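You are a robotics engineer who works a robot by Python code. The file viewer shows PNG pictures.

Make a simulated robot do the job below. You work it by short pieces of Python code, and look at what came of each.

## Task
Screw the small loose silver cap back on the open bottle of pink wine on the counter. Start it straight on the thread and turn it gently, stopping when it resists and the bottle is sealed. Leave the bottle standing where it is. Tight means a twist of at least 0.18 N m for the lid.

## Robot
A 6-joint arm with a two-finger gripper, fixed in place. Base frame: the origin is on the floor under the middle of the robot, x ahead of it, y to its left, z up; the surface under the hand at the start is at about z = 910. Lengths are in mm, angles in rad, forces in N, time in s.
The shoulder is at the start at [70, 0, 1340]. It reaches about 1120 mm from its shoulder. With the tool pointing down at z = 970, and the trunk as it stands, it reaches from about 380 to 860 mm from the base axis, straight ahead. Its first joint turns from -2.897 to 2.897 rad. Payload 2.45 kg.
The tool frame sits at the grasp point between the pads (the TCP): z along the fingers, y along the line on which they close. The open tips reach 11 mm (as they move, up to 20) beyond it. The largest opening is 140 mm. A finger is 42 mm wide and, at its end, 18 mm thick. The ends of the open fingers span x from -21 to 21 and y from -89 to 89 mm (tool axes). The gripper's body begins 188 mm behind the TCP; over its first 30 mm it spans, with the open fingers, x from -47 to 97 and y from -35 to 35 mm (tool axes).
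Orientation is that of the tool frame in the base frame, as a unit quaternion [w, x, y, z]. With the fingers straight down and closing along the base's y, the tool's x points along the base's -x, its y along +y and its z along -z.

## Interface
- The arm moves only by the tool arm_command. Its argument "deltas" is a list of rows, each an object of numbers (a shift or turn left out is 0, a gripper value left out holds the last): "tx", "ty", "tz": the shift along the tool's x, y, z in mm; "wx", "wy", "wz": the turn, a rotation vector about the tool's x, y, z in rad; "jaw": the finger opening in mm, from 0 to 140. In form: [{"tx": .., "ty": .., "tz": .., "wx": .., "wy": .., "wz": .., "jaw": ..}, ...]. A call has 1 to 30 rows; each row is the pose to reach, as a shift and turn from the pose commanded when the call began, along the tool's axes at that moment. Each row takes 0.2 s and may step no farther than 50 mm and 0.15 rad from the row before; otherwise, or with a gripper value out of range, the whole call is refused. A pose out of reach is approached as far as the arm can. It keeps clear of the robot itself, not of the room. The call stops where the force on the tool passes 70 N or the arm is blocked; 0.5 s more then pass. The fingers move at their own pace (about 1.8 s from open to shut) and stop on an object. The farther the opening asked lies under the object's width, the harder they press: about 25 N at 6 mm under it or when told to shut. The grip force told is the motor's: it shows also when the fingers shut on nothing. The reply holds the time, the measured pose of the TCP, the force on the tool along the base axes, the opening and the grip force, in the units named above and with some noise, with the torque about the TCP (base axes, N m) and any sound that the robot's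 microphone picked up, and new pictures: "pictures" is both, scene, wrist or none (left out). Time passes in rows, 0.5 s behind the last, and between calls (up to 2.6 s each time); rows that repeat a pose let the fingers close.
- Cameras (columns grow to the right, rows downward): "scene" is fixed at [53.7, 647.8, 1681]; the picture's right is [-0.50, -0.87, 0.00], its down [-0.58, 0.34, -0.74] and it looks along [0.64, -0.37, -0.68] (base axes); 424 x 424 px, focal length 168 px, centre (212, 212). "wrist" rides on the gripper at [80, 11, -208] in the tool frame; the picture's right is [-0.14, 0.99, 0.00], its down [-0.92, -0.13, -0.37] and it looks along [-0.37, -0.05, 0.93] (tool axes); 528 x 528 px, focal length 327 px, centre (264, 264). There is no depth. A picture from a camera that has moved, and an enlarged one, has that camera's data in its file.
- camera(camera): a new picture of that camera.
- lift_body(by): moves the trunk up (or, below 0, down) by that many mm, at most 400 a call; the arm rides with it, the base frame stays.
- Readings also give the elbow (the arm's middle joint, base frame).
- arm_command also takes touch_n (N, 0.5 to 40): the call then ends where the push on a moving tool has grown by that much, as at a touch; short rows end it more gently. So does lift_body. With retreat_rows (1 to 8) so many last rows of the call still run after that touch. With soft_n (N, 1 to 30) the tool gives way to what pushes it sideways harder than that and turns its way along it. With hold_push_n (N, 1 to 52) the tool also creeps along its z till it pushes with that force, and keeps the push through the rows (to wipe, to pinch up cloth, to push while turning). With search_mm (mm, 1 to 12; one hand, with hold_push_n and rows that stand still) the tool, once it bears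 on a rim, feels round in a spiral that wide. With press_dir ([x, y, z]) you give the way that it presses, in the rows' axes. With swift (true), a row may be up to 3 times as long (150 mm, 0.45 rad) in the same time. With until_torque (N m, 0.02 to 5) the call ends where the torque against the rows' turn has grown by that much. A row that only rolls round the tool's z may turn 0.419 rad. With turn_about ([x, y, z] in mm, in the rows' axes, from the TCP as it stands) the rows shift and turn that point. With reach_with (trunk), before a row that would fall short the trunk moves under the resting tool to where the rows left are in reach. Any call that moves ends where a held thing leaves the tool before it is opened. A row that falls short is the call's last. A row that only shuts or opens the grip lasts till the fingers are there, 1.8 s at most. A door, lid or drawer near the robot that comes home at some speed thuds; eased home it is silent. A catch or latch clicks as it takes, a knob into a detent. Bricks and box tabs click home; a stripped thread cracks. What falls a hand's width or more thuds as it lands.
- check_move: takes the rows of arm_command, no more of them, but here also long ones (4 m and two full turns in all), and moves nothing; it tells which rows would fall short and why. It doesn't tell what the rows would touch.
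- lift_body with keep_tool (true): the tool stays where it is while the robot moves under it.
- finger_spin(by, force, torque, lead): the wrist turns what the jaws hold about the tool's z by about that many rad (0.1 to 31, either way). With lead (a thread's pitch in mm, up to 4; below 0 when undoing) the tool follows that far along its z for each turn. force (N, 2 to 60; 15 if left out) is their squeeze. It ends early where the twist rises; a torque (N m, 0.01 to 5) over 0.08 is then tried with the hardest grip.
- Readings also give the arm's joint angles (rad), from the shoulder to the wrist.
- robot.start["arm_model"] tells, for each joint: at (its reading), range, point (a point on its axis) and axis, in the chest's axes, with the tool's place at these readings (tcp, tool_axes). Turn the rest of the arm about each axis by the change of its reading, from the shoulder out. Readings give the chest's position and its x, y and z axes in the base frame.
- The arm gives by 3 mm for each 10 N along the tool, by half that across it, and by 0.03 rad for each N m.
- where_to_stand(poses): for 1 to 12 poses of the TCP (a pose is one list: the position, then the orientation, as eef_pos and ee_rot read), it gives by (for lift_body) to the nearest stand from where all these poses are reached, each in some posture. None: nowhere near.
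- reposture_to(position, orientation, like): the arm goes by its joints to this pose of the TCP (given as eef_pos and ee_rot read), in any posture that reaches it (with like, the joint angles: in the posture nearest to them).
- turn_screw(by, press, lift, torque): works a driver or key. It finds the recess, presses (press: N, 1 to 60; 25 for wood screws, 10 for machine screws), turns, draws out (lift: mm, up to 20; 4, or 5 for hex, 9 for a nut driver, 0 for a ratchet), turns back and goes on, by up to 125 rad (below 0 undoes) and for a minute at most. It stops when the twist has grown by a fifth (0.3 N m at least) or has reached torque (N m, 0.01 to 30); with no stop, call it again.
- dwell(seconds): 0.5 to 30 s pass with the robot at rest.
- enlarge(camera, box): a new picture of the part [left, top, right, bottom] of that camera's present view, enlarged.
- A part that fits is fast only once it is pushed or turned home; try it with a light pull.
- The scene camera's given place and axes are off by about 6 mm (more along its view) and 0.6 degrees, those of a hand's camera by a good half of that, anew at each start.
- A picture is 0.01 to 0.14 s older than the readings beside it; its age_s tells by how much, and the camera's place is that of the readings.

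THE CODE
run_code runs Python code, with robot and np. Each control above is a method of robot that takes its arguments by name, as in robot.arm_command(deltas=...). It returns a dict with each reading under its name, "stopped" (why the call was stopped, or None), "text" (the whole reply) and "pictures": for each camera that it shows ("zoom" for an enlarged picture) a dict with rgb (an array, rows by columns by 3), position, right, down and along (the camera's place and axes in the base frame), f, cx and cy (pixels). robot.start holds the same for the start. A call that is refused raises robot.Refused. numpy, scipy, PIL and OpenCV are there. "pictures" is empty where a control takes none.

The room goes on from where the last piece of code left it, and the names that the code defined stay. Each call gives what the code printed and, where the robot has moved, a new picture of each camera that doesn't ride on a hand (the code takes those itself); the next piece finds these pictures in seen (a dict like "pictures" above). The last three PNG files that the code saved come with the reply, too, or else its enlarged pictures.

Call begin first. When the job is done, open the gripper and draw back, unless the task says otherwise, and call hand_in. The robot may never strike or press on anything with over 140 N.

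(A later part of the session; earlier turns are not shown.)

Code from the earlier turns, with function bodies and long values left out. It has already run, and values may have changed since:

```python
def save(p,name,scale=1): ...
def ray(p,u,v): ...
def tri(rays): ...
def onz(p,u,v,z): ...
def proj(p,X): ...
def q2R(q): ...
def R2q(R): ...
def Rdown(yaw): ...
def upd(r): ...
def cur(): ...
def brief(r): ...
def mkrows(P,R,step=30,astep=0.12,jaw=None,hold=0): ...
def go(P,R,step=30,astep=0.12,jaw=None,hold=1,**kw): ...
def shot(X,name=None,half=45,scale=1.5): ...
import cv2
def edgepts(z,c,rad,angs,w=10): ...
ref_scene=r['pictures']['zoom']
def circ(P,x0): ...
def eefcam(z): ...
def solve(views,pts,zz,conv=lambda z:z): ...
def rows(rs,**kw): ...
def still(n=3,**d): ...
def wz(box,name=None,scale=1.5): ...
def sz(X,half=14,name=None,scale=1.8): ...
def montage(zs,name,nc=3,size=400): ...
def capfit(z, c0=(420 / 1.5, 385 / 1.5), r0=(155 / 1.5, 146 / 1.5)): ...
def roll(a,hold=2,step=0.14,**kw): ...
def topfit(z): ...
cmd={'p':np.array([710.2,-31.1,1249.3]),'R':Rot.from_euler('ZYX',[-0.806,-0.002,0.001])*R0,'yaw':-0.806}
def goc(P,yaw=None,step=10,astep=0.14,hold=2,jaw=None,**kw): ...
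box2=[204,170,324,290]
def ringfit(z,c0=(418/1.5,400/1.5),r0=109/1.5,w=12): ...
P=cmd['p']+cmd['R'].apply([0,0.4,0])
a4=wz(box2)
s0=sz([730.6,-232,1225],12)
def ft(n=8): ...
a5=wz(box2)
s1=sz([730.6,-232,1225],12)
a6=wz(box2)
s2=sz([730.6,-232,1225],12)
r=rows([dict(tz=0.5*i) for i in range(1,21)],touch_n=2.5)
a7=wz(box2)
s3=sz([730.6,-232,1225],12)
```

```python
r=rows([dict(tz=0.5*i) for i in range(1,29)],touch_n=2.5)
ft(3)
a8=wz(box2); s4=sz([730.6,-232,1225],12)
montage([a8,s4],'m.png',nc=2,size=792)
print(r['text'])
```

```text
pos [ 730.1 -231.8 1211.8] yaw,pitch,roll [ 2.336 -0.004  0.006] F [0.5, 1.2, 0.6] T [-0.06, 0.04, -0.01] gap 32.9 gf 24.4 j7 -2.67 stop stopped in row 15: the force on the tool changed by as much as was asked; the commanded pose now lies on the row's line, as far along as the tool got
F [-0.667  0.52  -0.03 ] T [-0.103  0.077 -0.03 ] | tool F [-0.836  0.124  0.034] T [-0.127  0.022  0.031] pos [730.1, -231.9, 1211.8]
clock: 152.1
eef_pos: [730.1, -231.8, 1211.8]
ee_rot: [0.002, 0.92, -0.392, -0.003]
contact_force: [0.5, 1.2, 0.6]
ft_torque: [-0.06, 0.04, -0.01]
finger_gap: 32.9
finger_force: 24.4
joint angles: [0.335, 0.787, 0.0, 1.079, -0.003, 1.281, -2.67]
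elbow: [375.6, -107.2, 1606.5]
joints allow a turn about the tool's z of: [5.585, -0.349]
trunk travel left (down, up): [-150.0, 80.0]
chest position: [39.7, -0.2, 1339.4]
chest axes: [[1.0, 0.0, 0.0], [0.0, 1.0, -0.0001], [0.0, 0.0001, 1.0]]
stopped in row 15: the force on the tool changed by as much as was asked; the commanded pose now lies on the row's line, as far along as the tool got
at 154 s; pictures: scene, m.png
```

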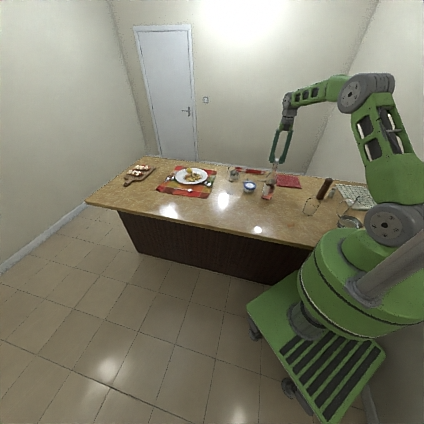

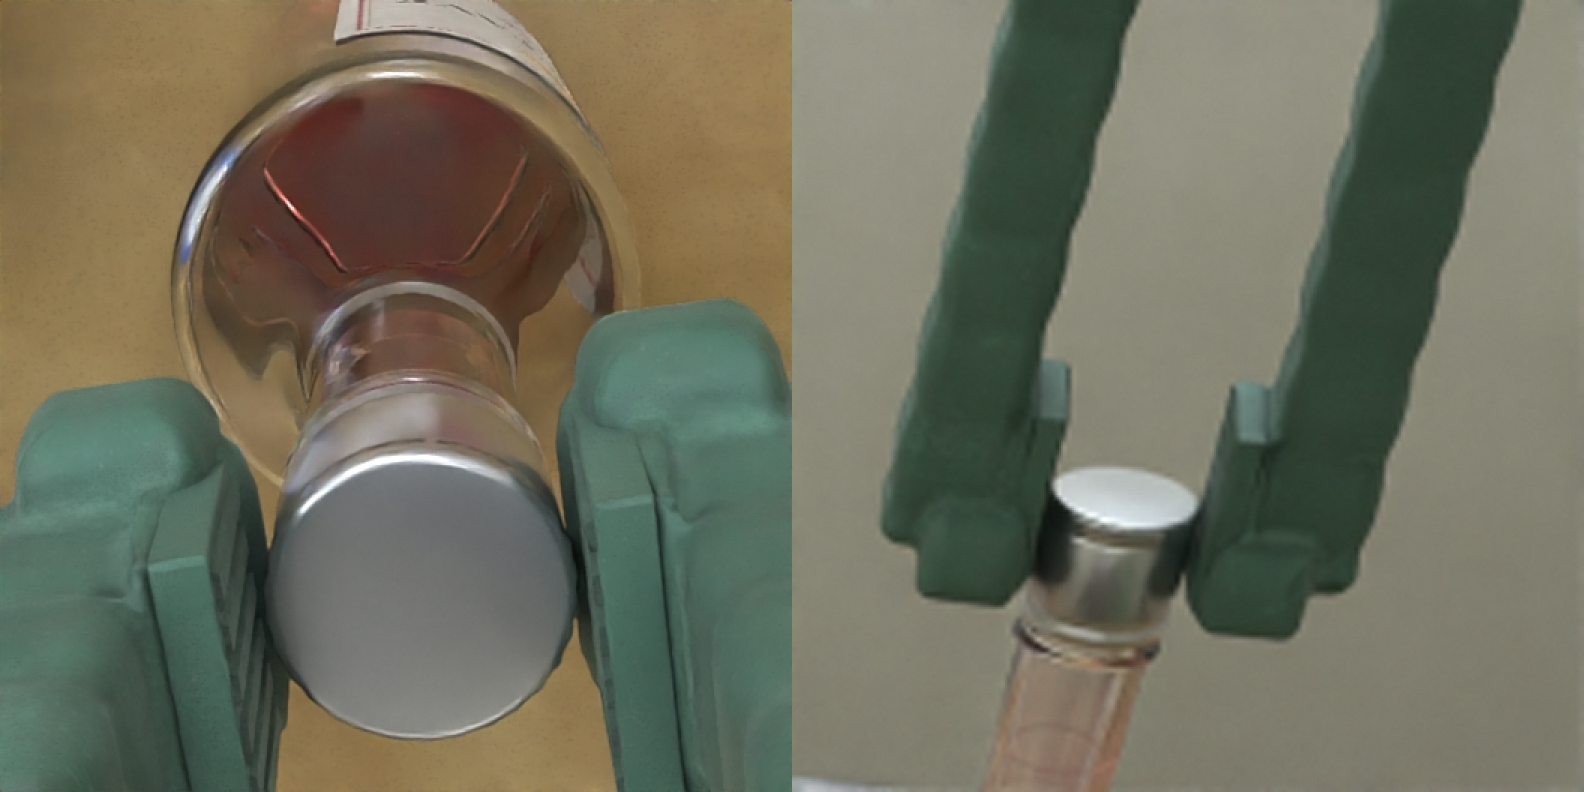

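```python
rows(still(4,jaw=42))
ft(3)
a9=wz(box2); s5=sz([730.6,-232,1225],12)
lab0=robot.enlarge(camera='scene',box=[248,155,296,203])['pictures']['zoom']
montage([a9,s5,ref_scene,lab0],'m.png',nc=2,size=792)
print(topfit.__name__)
```

```text
pos [ 730.3 -232.1 1211.8] yaw,pitch,roll [ 2.34  -0.002  0.005] F [0.1, 0.9, 0.5] T [0.0, 0.01, -0.01] gap 42.4 gf 0.1 j7 -2.674 stop None
F [ 0.083 -0.05   0.16 ] T [ 0.02  -0.01   0.003] | tool F [ 0.094 -0.024 -0.16 ] T [ 0.021 -0.007 -0.003] pos [730.4, -232.0, 1211.8]
topfit
at 157 s; pictures: scene, m.png
```

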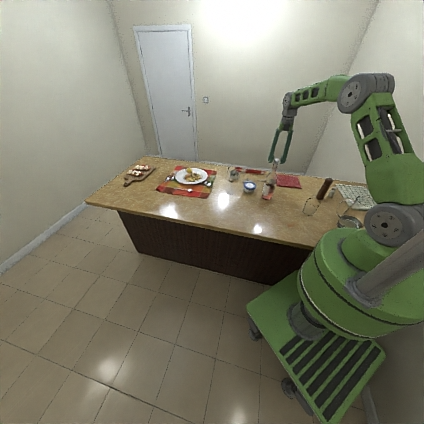

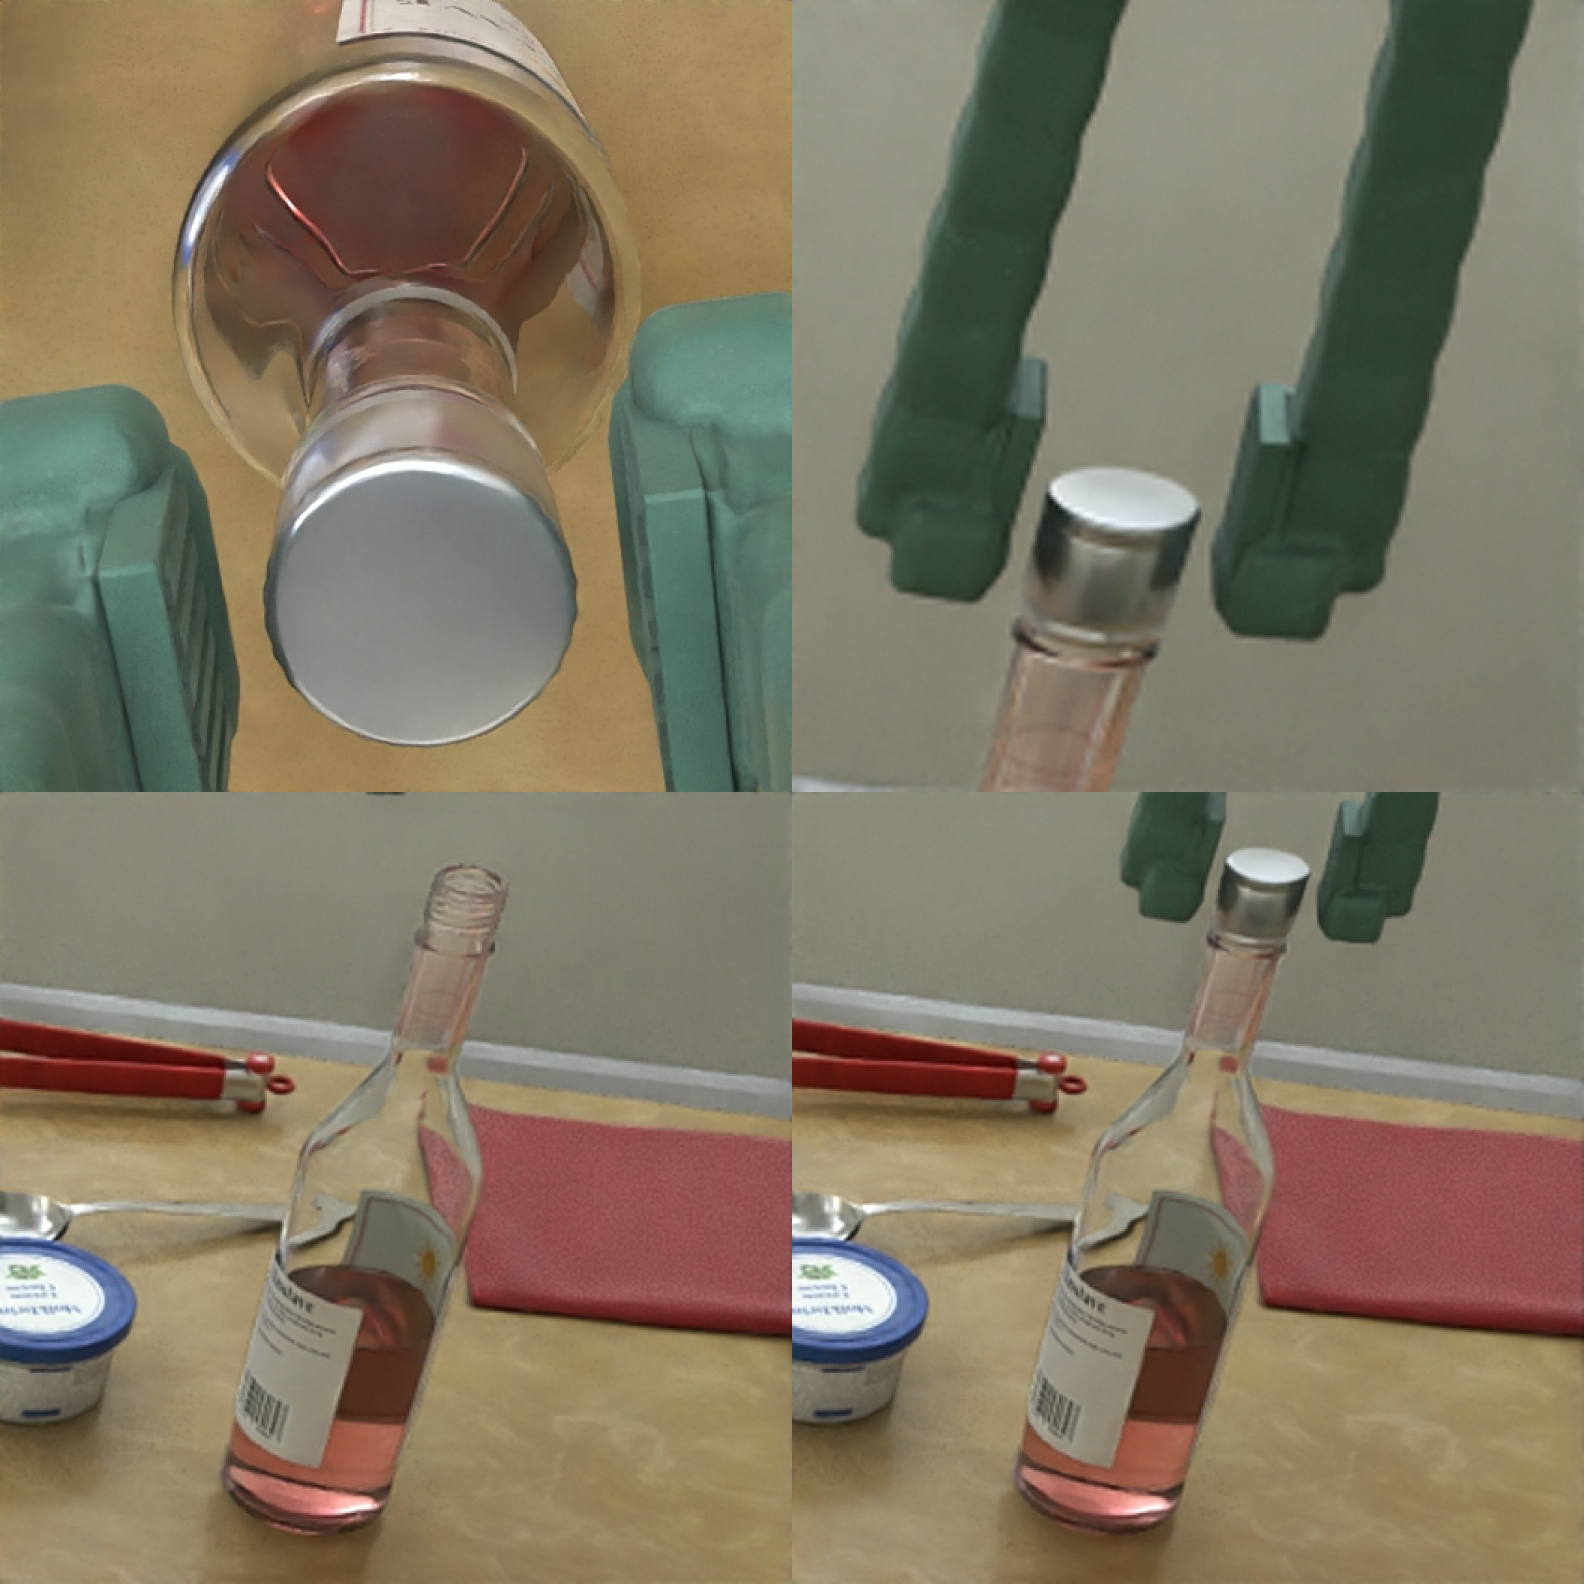

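```python
rows(still(3,tx=-0.3))
rows(still(4,jaw=24))
ft(3)
def lab(): return robot.enlarge(camera='scene',box=[248,155,296,203])['pictures']['zoom']
def turn(a,n,push,tq):
    r=rows([dict(wz=a*i/n) for i in range(1,n+1)],hold_push_n=push,until_torque=tq)
    return r
r=rows(still(6),hold_push_n=6); ft(2)
r=turn(1.5,20,6,0.12); print(r['text']); ft(3)
montage([wz(box2),lab()],'m.png',nc=2,size=792)
```

```text
pos [ 730.4 -232.  1211.8] yaw,pitch,roll [ 2.34  -0.002  0.005] F [0.5, 0.5, -0.2] T [-0.04, 0.04, -0.01] gap 42.4 gf 0.1 j7 -2.674 stop None
pos [ 730.3 -233.  1212.6] yaw,pitch,roll [ 2.338 -0.004  0.006] F [0.1, 1.3, 0.1] T [0.01, -0.04, -0.06] gap 32.8 gf 24.3 j7 -2.676 stop None
F [0.543 0.98  0.37 ] T [ 0.01  -0.033 -0.027] | tool F [-0.33  -1.069 -0.375] T [0.031 0.016 0.027] pos [730.2, -233.0, 1212.6]
pos [ 730.9 -231.2 1211.9] yaw,pitch,roll [ 2.34  -0.001  0.007] F [0.0, 0.5, 5.8] T [-0.01, -0.02, 0.02] gap 32.8 gf 24.5 j7 -2.674 stop None
F [0.07  0.635 5.825] T [ 0.    -0.025  0.005] | tool F [-0.415 -0.451 -5.828] T [ 0.018  0.017 -0.005] pos [730.9, -231.2, 1211.8]
pos [ 729.8 -231.5 1210.9] yaw,pitch,roll [ 0.845  0.003 -0.001] F [1.3, -0.9, 5.4] T [0.03, -0.04, -0.01] gap 32.3 gf 24.6 j7 -1.182 stop None
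clock: 167.6
eef_pos: [729.8, -231.5, 1210.9]
ee_rot: [-0.001, -0.41, 0.912, -0.001]
contact_force: [1.3, -0.9, 5.4]
ft_torque: [0.03, -0.04, -0.01]
finger_gap: 32.3
finger_force: 24.6
joint angles: [0.337, 0.782, 0.0, 1.089, 0.0, 1.271, -1.182]
elbow: [375.0, -107.0, 1606.1]
joints allow a turn about the tool's z of: [4.189, -1.745]
trunk travel left (down, up): [-150.0, 80.0]
chest position: [39.6, -0.1, 1339.4]
chest axes: [[1.0, 0.0, 0.0002], [0.0, 1.0, -0.0002], [-0.0002, 0.0002, 1.0]]
F [1.453 0.1   5.72 ] T [ 0.    -0.01   0.027] | tool F [-1.024 -1.026 -5.722] T [ 0.008 -0.007 -0.027] pos [729.8, -231.5, 1210.8]
at 169 s; pictures: scene, m.png
```

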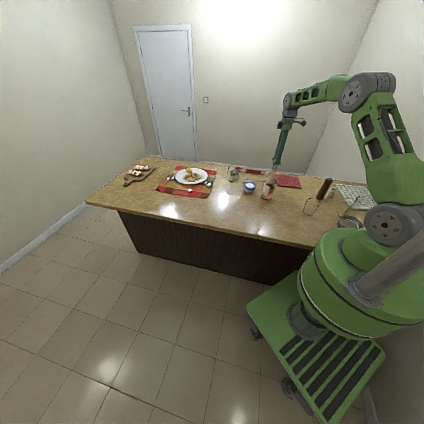

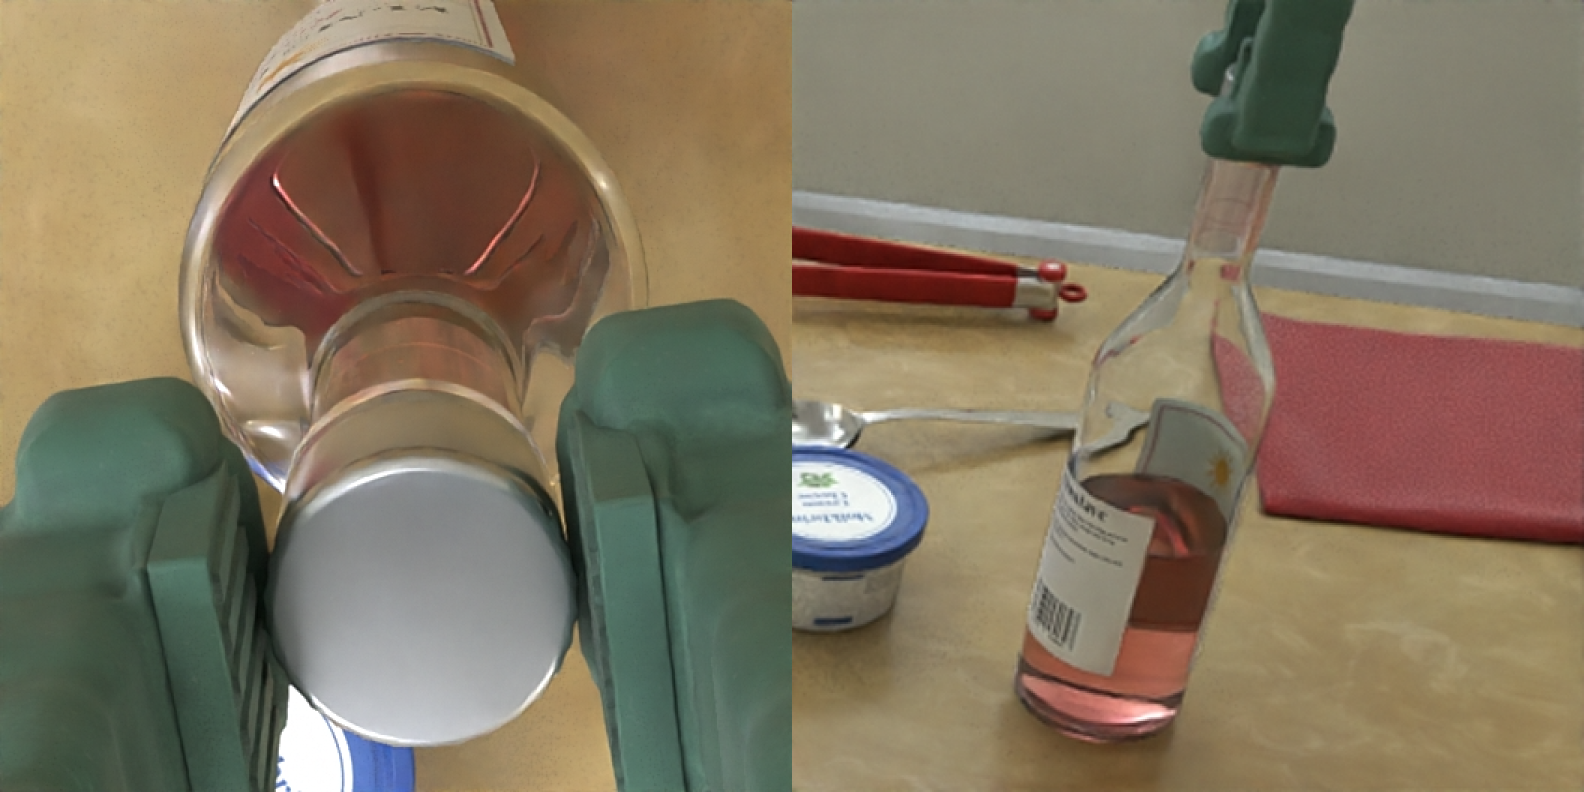

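```python
def labshift(z):
    a=cv2.cvtColor(np.asarray(lab0['rgb']).astype(np.uint8),cv2.COLOR_RGB2GRAY).astype(np.float32)
    b=cv2.cvtColor(np.asarray(z['rgb']).astype(np.uint8),cv2.COLOR_RGB2GRAY).astype(np.float32)
    t=a[275:345,165:200]
    res=cv2.matchTemplate(b[255:365,115:250],t,cv2.TM_CCOEFF_NORMED); _,mx,_,loc=cv2.minMaxLoc(res)
    return (loc[0]-50,loc[1]-20,round(mx,2))
for k in range(3):
    r=turn(0.8,14,10,0.12); F,T=ft(2); l=lab(); d=labshift(l); print('label',d)
    if r['stopped'] or abs(d[0])>2 or T[2]>0.1: break
print(r['text'])
montage([wz(box2),l],'m.png',nc=2,size=792)
```

```text
pos [ 730.9 -231.9 1210.2] yaw,pitch,roll [0.042 0.002 0.   ] F [1.4, -0.1, 10.1] T [0.07, 0.03, 0.04] gap 32.3 gf 23.9 j7 -0.379 stop None
F [1.45 0.07 9.32] T [ 0.02  -0.025  0.03 ] | tool F [-1.433  0.009 -9.323] T [-0.019 -0.026 -0.03 ] pos [730.9, -232.0, 1210.2]
label (0, 0, 1.0)
pos [ 731.4 -232.3 1209.7] yaw,pitch,roll [-0.762  0.     0.   ] F [2.2, -1.9, 9.8] T [0.01, 0.0, 0.02] gap 32.3 gf 24.1 j7 0.424 stop None
F [ 1.415 -0.055  9.36 ] T [-0.005  0.005  0.025] | tool F [-1.061  0.938 -9.36 ] T [ 0.007  0.    -0.025] pos [731.4, -232.4, 1209.7]
label (0, 0, 1.0)
pos [ 731.1 -232.2 1207.8] yaw,pitch,roll [-1.559 -0.001  0.001] F [1.1, -0.2, 9.0] T [-0.01, 0.0, 0.03] gap 32.3 gf 24.1 j7 1.223 stop None
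F [0.93 0.   9.32] T [ 0.03 -0.02  0.03] | tool F [-0.024  0.969 -9.316] T [-0.02  0.03 -0.03] pos [731.2, -232.3, 1207.7]
label (0, 0, 1.0)
clock: 180.9
eef_pos: [731.1, -232.2, 1207.8]
ee_rot: [0.001, 0.703, 0.711, 0.0]
contact_force: [1.1, -0.2, 9.0]
ft_torque: [-0.01, 0.0, 0.03]
finger_gap: 32.3
finger_force: 24.1
joint angles: [0.337, 0.784, 0.0, 1.094, -0.002, 1.262, 1.223]
elbow: [373.4, -105.6, 1604.8]
joints allow a turn about the tool's z of: [1.745, -4.189]
trunk travel left (down, up): [-150.0, 80.0]
chest position: [39.3, -0.1, 1339.4]
chest axes: [[1.0, 0.0, 0.0004], [0.0, 1.0, -0.0002], [-0.0004, 0.0002, 1.0]]
at 182 s; pictures: scene, m.png
```

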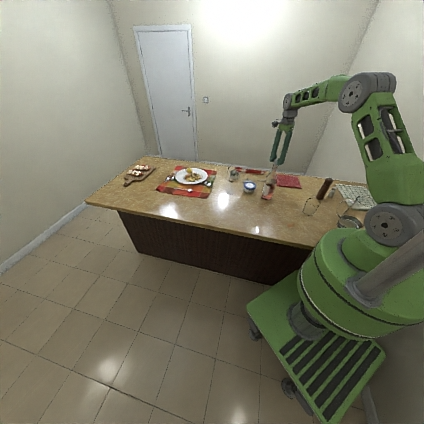

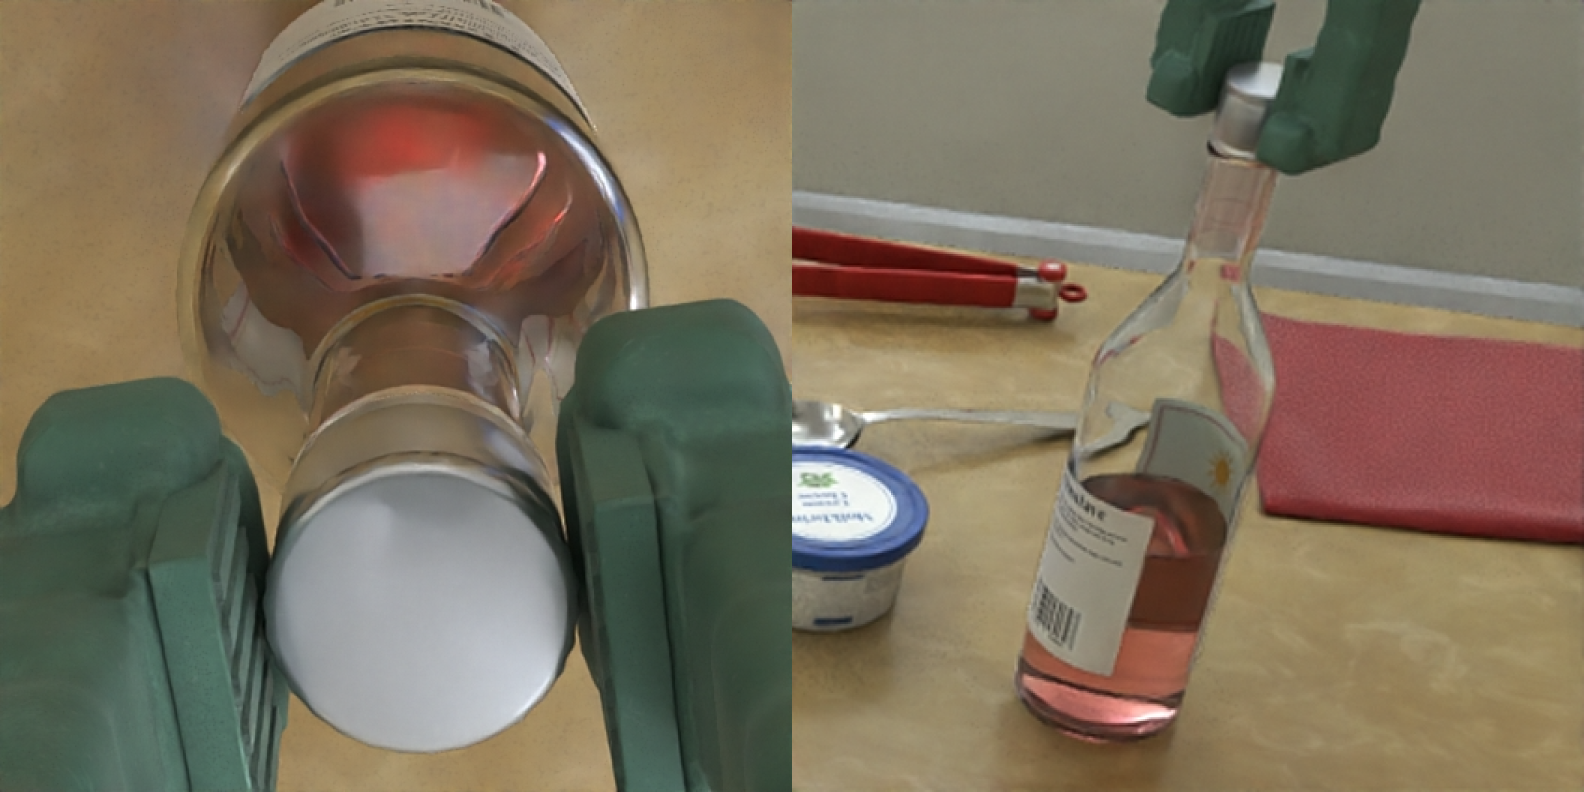

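```python
for k in range(4):
    r=turn(0.38,10,12,0.12); F,T=ft(2); l=lab(); d=labshift(l); print('label',d)
    if r['stopped'] or abs(d[0])>2 or T[2]>0.1: break
print(r['text'])
montage([wz(box2),l],'m.png',nc=2,size=792)
```

```text
pos [ 731.8 -232.6 1207.2] yaw,pitch,roll [-1.939 -0.003 -0.002] F [-0.2, 0.7, 11.9] T [0.0, 0.01, 0.02] gap 32.3 gf 23.6 j7 1.604 stop None
F [ 0.88  0.43 10.49] T [ 0.01  -0.01   0.015] | tool F [  0.712   0.637 -10.492] T [-0.006  0.013 -0.015] pos [731.7, -232.6, 1207.2]
label (0, 0, 1.0)
pos [ 730.6 -232.9 1207.2] yaw,pitch,roll [-2.136  0.002  0.001] F [-1.5, 0.7, 2.8] T [0.02, 0.0, -0.06] gap 32.3 gf 24.4 j7 1.796 stop stopped in row 6: the torque grew by the amount asked; the commanded pose is now the measured one
F [-1.005  0.565  2.335] T [0.015 0.005 0.02 ] | tool F [-0.057 -1.149 -2.336] T [ 0.012  0.01  -0.02 ] pos [730.9, -232.9, 1207.2]
label (0, 0, 0.99)
clock: 187.8
eef_pos: [730.6, -232.9, 1207.2]
ee_rot: [0.0, 0.876, 0.482, 0.001]
contact_force: [-1.5, 0.7, 2.8]
ft_torque: [0.02, 0.0, -0.06]
finger_gap: 32.3
finger_force: 24.4
joint angles: [0.34, 0.785, 0.0, 1.094, 0.002, 1.258, 1.796]
elbow: [372.8, -105.7, 1609.0]
joints allow a turn about the tool's z of: [1.222, -4.712]
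trunk travel left (down, up): [-150.0, 80.0]
chest position: [38.8, 0.0, 1340.1]
chest axes: [[1.0, 0.0, 0.0004], [0.0, 1.0, -0.0002], [-0.0004, 0.0002, 1.0]]
stopped in row 6: the torque grew by the amount asked; the commanded pose is now the measured one
at 189 s; pictures: scene, m.png
```

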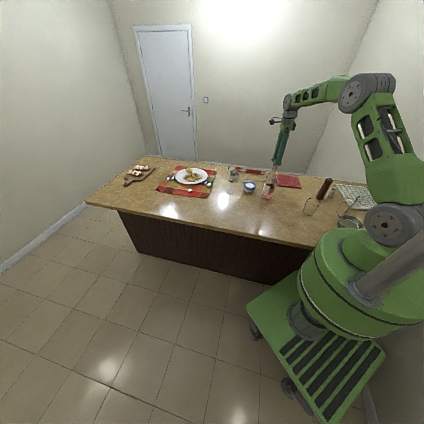

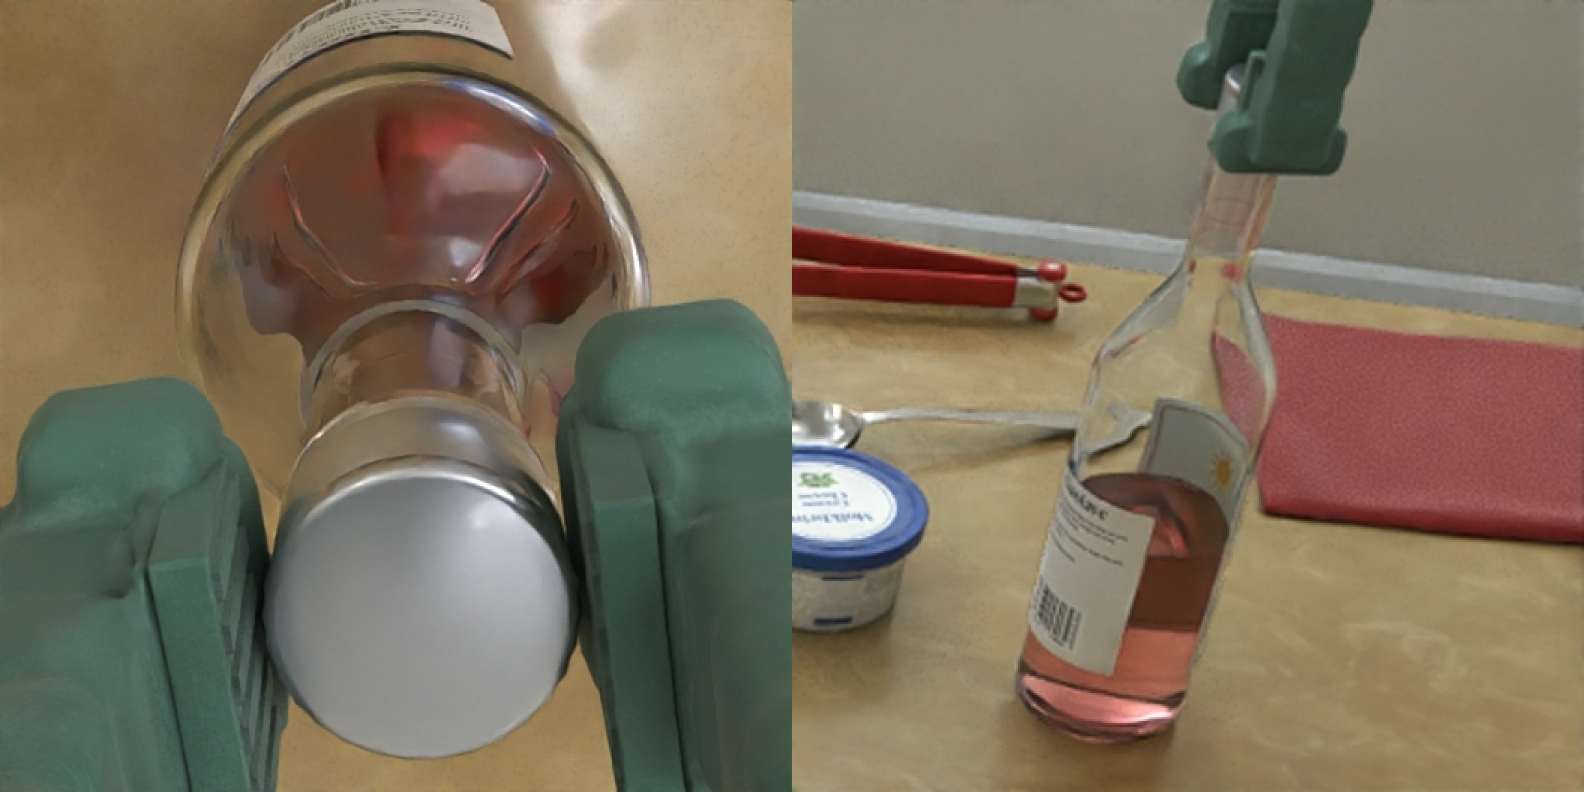

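```python
rows(still(4,jaw=44))
b1=wz(box2)
rows(still(3,tz=-2.5))
roll(-1.5)
b2=wz(box2); s6=sz([730.6,-232,1225],12); l=lab(); print(labshift(l))
montage([b1,b2,s6,l],'m.png',nc=2,size=792)
```

```text
pos [ 731.1 -233.1 1206.8] yaw,pitch,roll [-2.136  0.002  0.001] F [1.4, -0.1, 0.2] T [-0.02, 0.03, 0.01] gap 44.4 gf 0.0 j7 1.794 stop None
pos [ 732.5 -232.7 1209.1] yaw,pitch,roll [-2.136  0.002  0.001] F [-0.1, 0.0, -0.8] T [-0.03, 0.0, 0.01] gap 44.4 gf 0.0 j7 1.794 stop None
pos [ 732.5 -232.9 1208.1] yaw,pitch,roll [-0.632 -0.     0.006] F [-0.6, 0.5, 0.0] T [0.0, 0.01, -0.01] gap 44.4 gf 0.0 j7 0.288 stop None
(0, 0, 0.99)
at 194 s; pictures: scene, m.png
```

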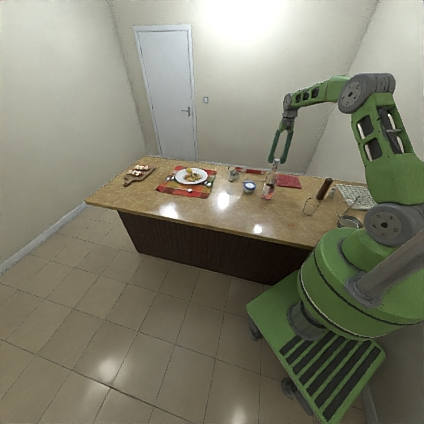

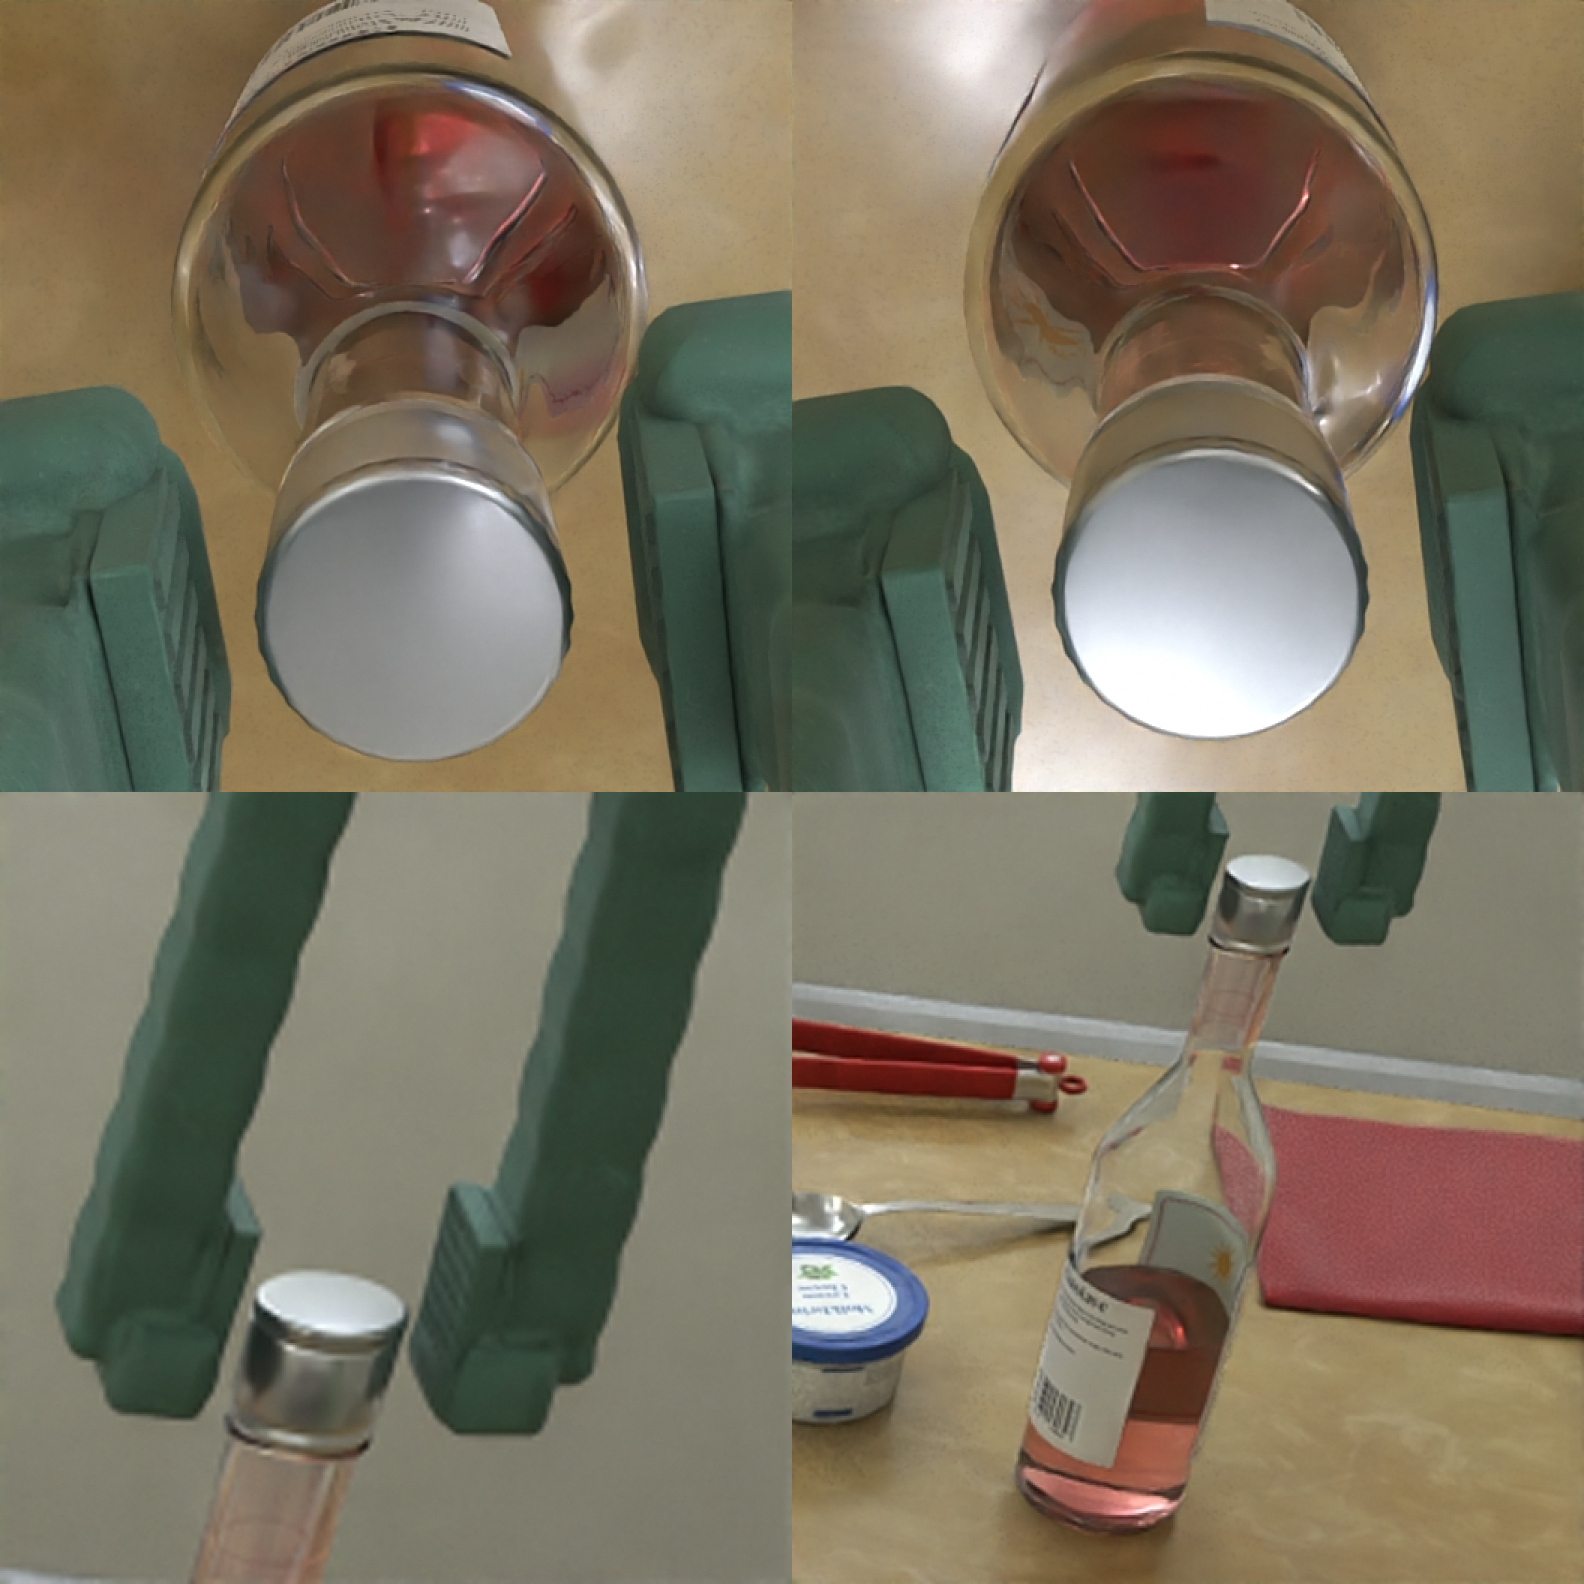

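```python
rows(still(4,jaw=20))
F0,T0=ft(4)
rows(still(10),hold_push_n=22); ft(2)
tot=0
for k in range(8):
    r=rows([dict(wz=0.01*i) for i in range(1,4)]+still(1,wz=0.03),hold_push_n=22,until_torque=0.25); tot+=0.03
    F,T=ft(3); l=lab(); d=labshift(l); print(round(tot,2),'label',d)
    if r['stopped'] or abs(d[0])>3 or T[2]>0.24: break
print(r['text'])
montage([wz(box2),l],'m.png',nc=2,size=792)
```

```text
pos [ 732.4 -232.8 1208.1] yaw,pitch,roll [-0.632 -0.     0.006] F [0.4, -0.6, -0.4] T [0.0, 0.0, 0.02] gap 32.8 gf 25.0 j7 0.29 stop None
F [-0.145 -0.095  0.103] T [-0.007  0.003  0.005] | tool F [ 0.061 -0.162 -0.104] T [ 0.008 -0.002 -0.005] pos [732.4, -232.8, 1208.1]
pos [ 731.5 -233.9 1195.2] yaw,pitch,roll [-0.635 -0.008  0.002] F [-0.1, -1.6, 18.1] T [0.03, 0.07, -0.07] gap 30.5 gf 22.9 j7 0.291 stop None
F [-0.01 -0.43 18.16] T [-0.025  0.07  -0.08 ] | tool F [ -0.385  -0.307 -18.158] T [0.062 0.041 0.08 ] pos [732.0, -234.1, 1194.7]
pos [ 732.5 -235.1 1193.6] yaw,pitch,roll [-0.664 -0.009  0.01 ] F [-0.9, 0.1, 22.4] T [-0.01, 0.03, -0.01] gap 30.5 gf 23.4 j7 0.323 stop None
F [-0.75  -0.153 21.68 ] T [-0.023  0.06  -0.093] | tool F [  0.358  -0.446 -21.686] T [0.056 0.032 0.093] pos [732.0, -233.6, 1192.0]
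0.03 label (1, 0, 0.99)
pos [ 732.1 -233.5 1191.6] yaw,pitch,roll [-0.69  -0.011  0.006] F [0.1, -1.6, 20.7] T [-0.05, 0.07, 0.12] gap 30.5 gf 23.2 j7 0.349 stop None
F [-1.163 -1.873 20.783] T [0.013 0.08  0.117] | tool F [ -0.462  -2.037 -20.795] T [ 0.04   0.071 -0.116] pos [732.1, -233.5, 1191.5]
0.06 label (0, 0, 0.99)
pos [ 733.5 -232.9 1191.9] yaw,pitch,roll [-0.717 -0.012  0.007] F [0.7, -0.5, 23.1] T [-0.01, 0.04, 0.14] gap 30.5 gf 22.9 j7 0.375 stop None
F [-0.503 -0.547 22.627] T [0.007 0.05  0.08 ] | tool F [ -0.236  -0.647 -22.628] T [ 0.027  0.042 -0.08 ] pos [733.5, -232.9, 1191.8]
0.09 label (0, 0, 0.99)
pos [ 733.6 -232.9 1191.5] yaw,pitch,roll [-0.745 -0.013  0.005] F [-1.3, -1.8, 20.6] T [-0.01, 0.03, 0.15] gap 30.5 gf 22.6 j7 0.408 stop None
F [-0.927 -2.167 20.637] T [0.03  0.057 0.123] | tool F [ -1.008  -2.09  -20.641] T [ 0.015  0.063 -0.123] pos [733.6, -232.8, 1191.4]
0.12 label (0, 0, 0.99)
pos [ 732.8 -233.8 1191.1] yaw,pitch,roll [-0.78  -0.01   0.002] F [-0.7, -2.0, 22.6] T [0.01, 0.09, 0.11] gap 30.5 gf 22.8 j7 0.44 stop None
F [-0.983 -2.043 21.15 ] T [0.033 0.053 0.103] | tool F [ -0.917  -2.025 -21.155] T [ 0.013  0.062 -0.103] pos [732.7, -233.7, 1191.0]
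0.15 label (0, 0, 1.0)
pos [ 732.6 -233.7 1190.8] yaw,pitch,roll [-0.81  -0.01   0.007] F [-0.9, -2.1, 22.5] T [0.02, 0.07, 0.17] gap 30.5 gf 22.8 j7 0.469 stop None
F [-1.017 -1.753 22.67 ] T [0.017 0.097 0.167] | tool F [ -0.801  -1.796 -22.675] T [ 0.057  0.08  -0.167] pos [732.6, -233.7, 1190.7]
0.18 label (0, 0, 0.99)
pos [ 732.5 -233.7 1190.6] yaw,pitch,roll [-0.832 -0.008  0.006] F [-0.6, -1.3, 20.6] T [0.0, 0.09, 0.17] gap 30.5 gf 22.6 j7 0.494 stop None
F [-1.187 -2.127 22.727] T [0.01  0.053 0.13 ] | tool F [ -1.019  -2.152 -22.732] T [ 0.032  0.044 -0.13 ] pos [732.4, -233.1, 1190.2]
0.21 label (-1, 0, 0.99)
pos [ 732.5 -233.  1190.1] yaw,pitch,roll [-0.867 -0.006  0.007] F [-2.2, 0.0, 23.4] T [0.02, 0.12, 0.19] gap 30.5 gf 22.8 j7 0.527 stop None
F [-3.103 -0.947 23.067] T [0.037 0.027 0.103] | tool F [  1.09   -2.842 -23.094] T [-0.004  0.046 -0.103] pos [732.6, -232.9, 1190.0]
0.24 label (-1, 0, 0.99)
clock: 220.9
eef_pos: [732.5, -233.0, 1190.1]
ee_rot: [0.004, 0.42, 0.908, 0.002]
contact_force: [-2.2, 0.0, 23.4]
ft_torque: [0.02, 0.12, 0.19]
finger_gap: 30.5
finger_force: 22.8
joint angles: [0.34, 0.801, 0.0, 1.115, 0.002, 1.218, 0.527]
elbow: [378.3, -106.7, 1601.6]
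joints allow a turn about the tool's z of: [2.443, -3.491]
trunk travel left (down, up): [-150.0, 80.0]
chest position: [37.2, 1.1, 1339.7]
chest axes: [[1.0, 0.0, 0.0016], [0.0, 1.0, -0.0003], [-0.0016, 0.0003, 1.0]]
at 222 s; pictures: scene, m.png
```

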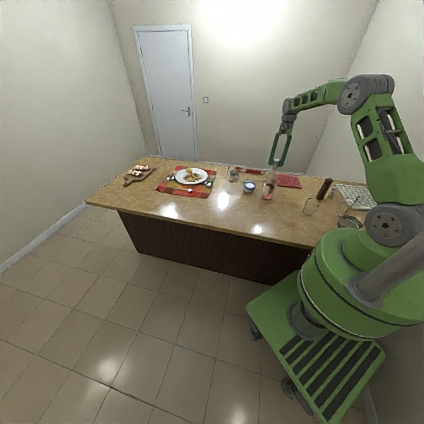

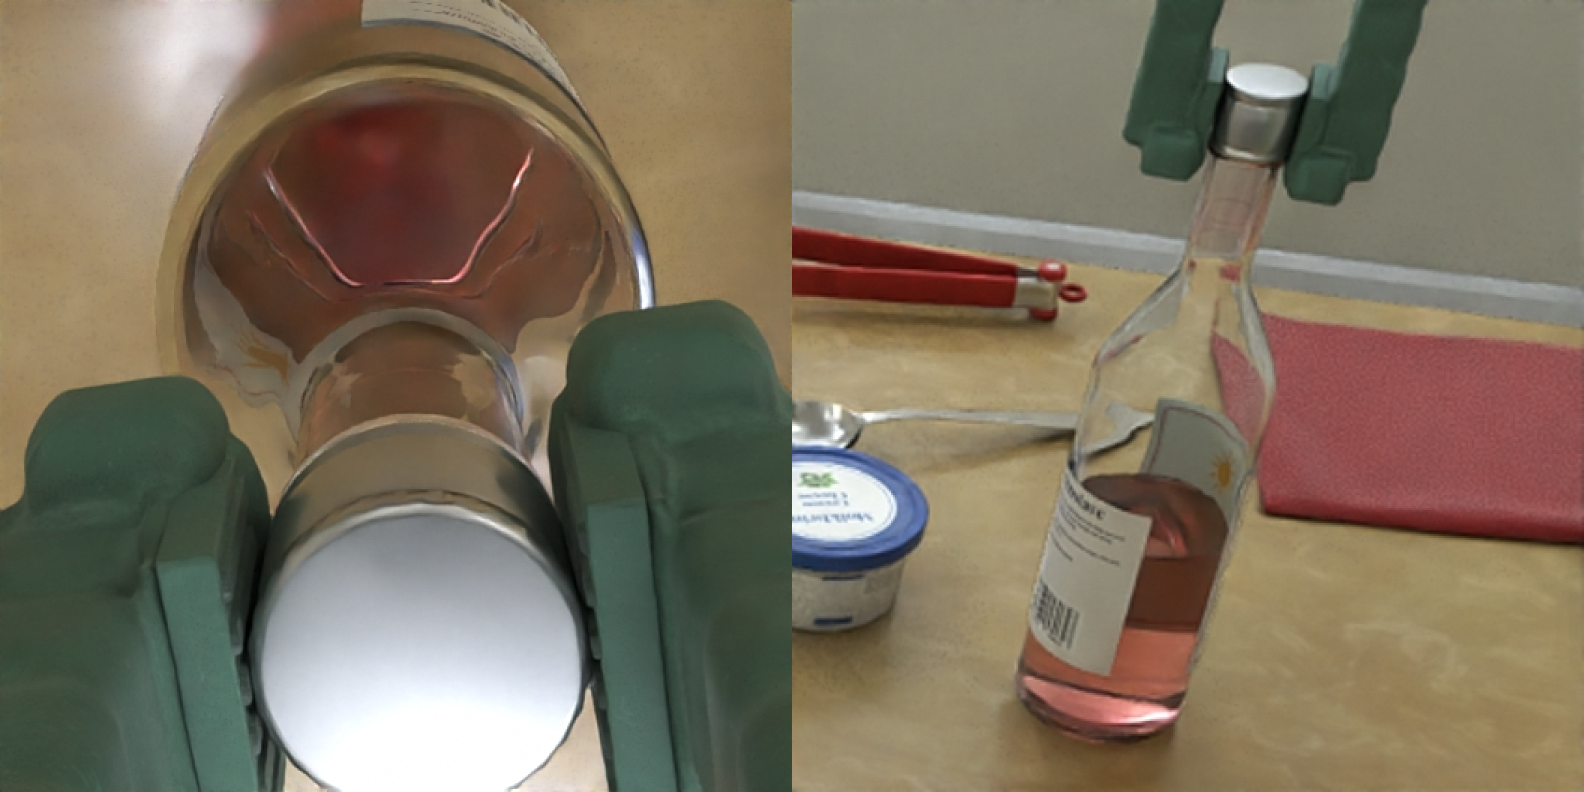

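```python
box3=[224,232,312,320]
c0=wz(box3); w_0=wz([194,130,334,270]); s7=sz([730.6,-232,1200],10)
F,T=ft(4)
r=rows([dict(wz=0.02*i) for i in range(1,9)],hold_push_n=24,until_torque=0.16); print(r['text'])
F,T=ft(3); l=lab(); print(labshift(l))
c1=wz(box3); w_1=wz([194,130,334,270])
montage([c0,c1,w_0,w_1],'m.png',nc=2,size=792)
montage([s7,l],'m2.png',nc=2,size=792)
```

```text
F [-2.675 -0.595 22.728] T [0.007 0.048 0.092] | tool F [  1.081  -2.292 -22.751] T [ 0.031  0.037 -0.093] pos [732.6, -232.9, 1189.9]
pos [ 733.4 -233.9 1189.9] yaw,pitch,roll [-0.92  -0.012  0.008] F [-1.1, 0.8, 2.5] T [-0.05, -0.02, 0.03] gap 30.5 gf 22.7 j7 0.581 stop stopped in row 4: the torque grew by the amount asked; the commanded pose is now the measured one
clock: 226.1
eef_pos: [733.4, -233.9, 1189.9]
ee_rot: [0.007, 0.444, 0.896, 0.001]
contact_force: [-1.1, 0.8, 2.5]
ft_torque: [-0.05, -0.02, 0.03]
finger_gap: 30.5
finger_force: 22.7
joint angles: [0.34, 0.798, 0.0, 1.121, 0.0, 1.213, 0.581]
elbow: [376.0, -107.1, 1603.7]
joints allow a turn about the tool's z of: [2.443, -3.491]
trunk travel left (down, up): [-150.0, 80.0]
chest position: [39.3, 0.8, 1339.3]
chest axes: [[1.0, 0.0, 0.0006], [0.0, 1.0, -0.0002], [-0.0006, 0.0002, 1.0]]
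stopped in row 4: the torque grew by the amount asked; the commanded pose is now the measured one
F [-1.18   0.43   2.337] T [-0.003  0.027  0.007] | tool F [ 1.036 -0.668 -2.349] T [ 0.023  0.014 -0.007] pos [733.6, -233.9, 1189.9]
(-2, -1, 0.99)
at 228 s; pictures: scene, m.png, m2.png
```

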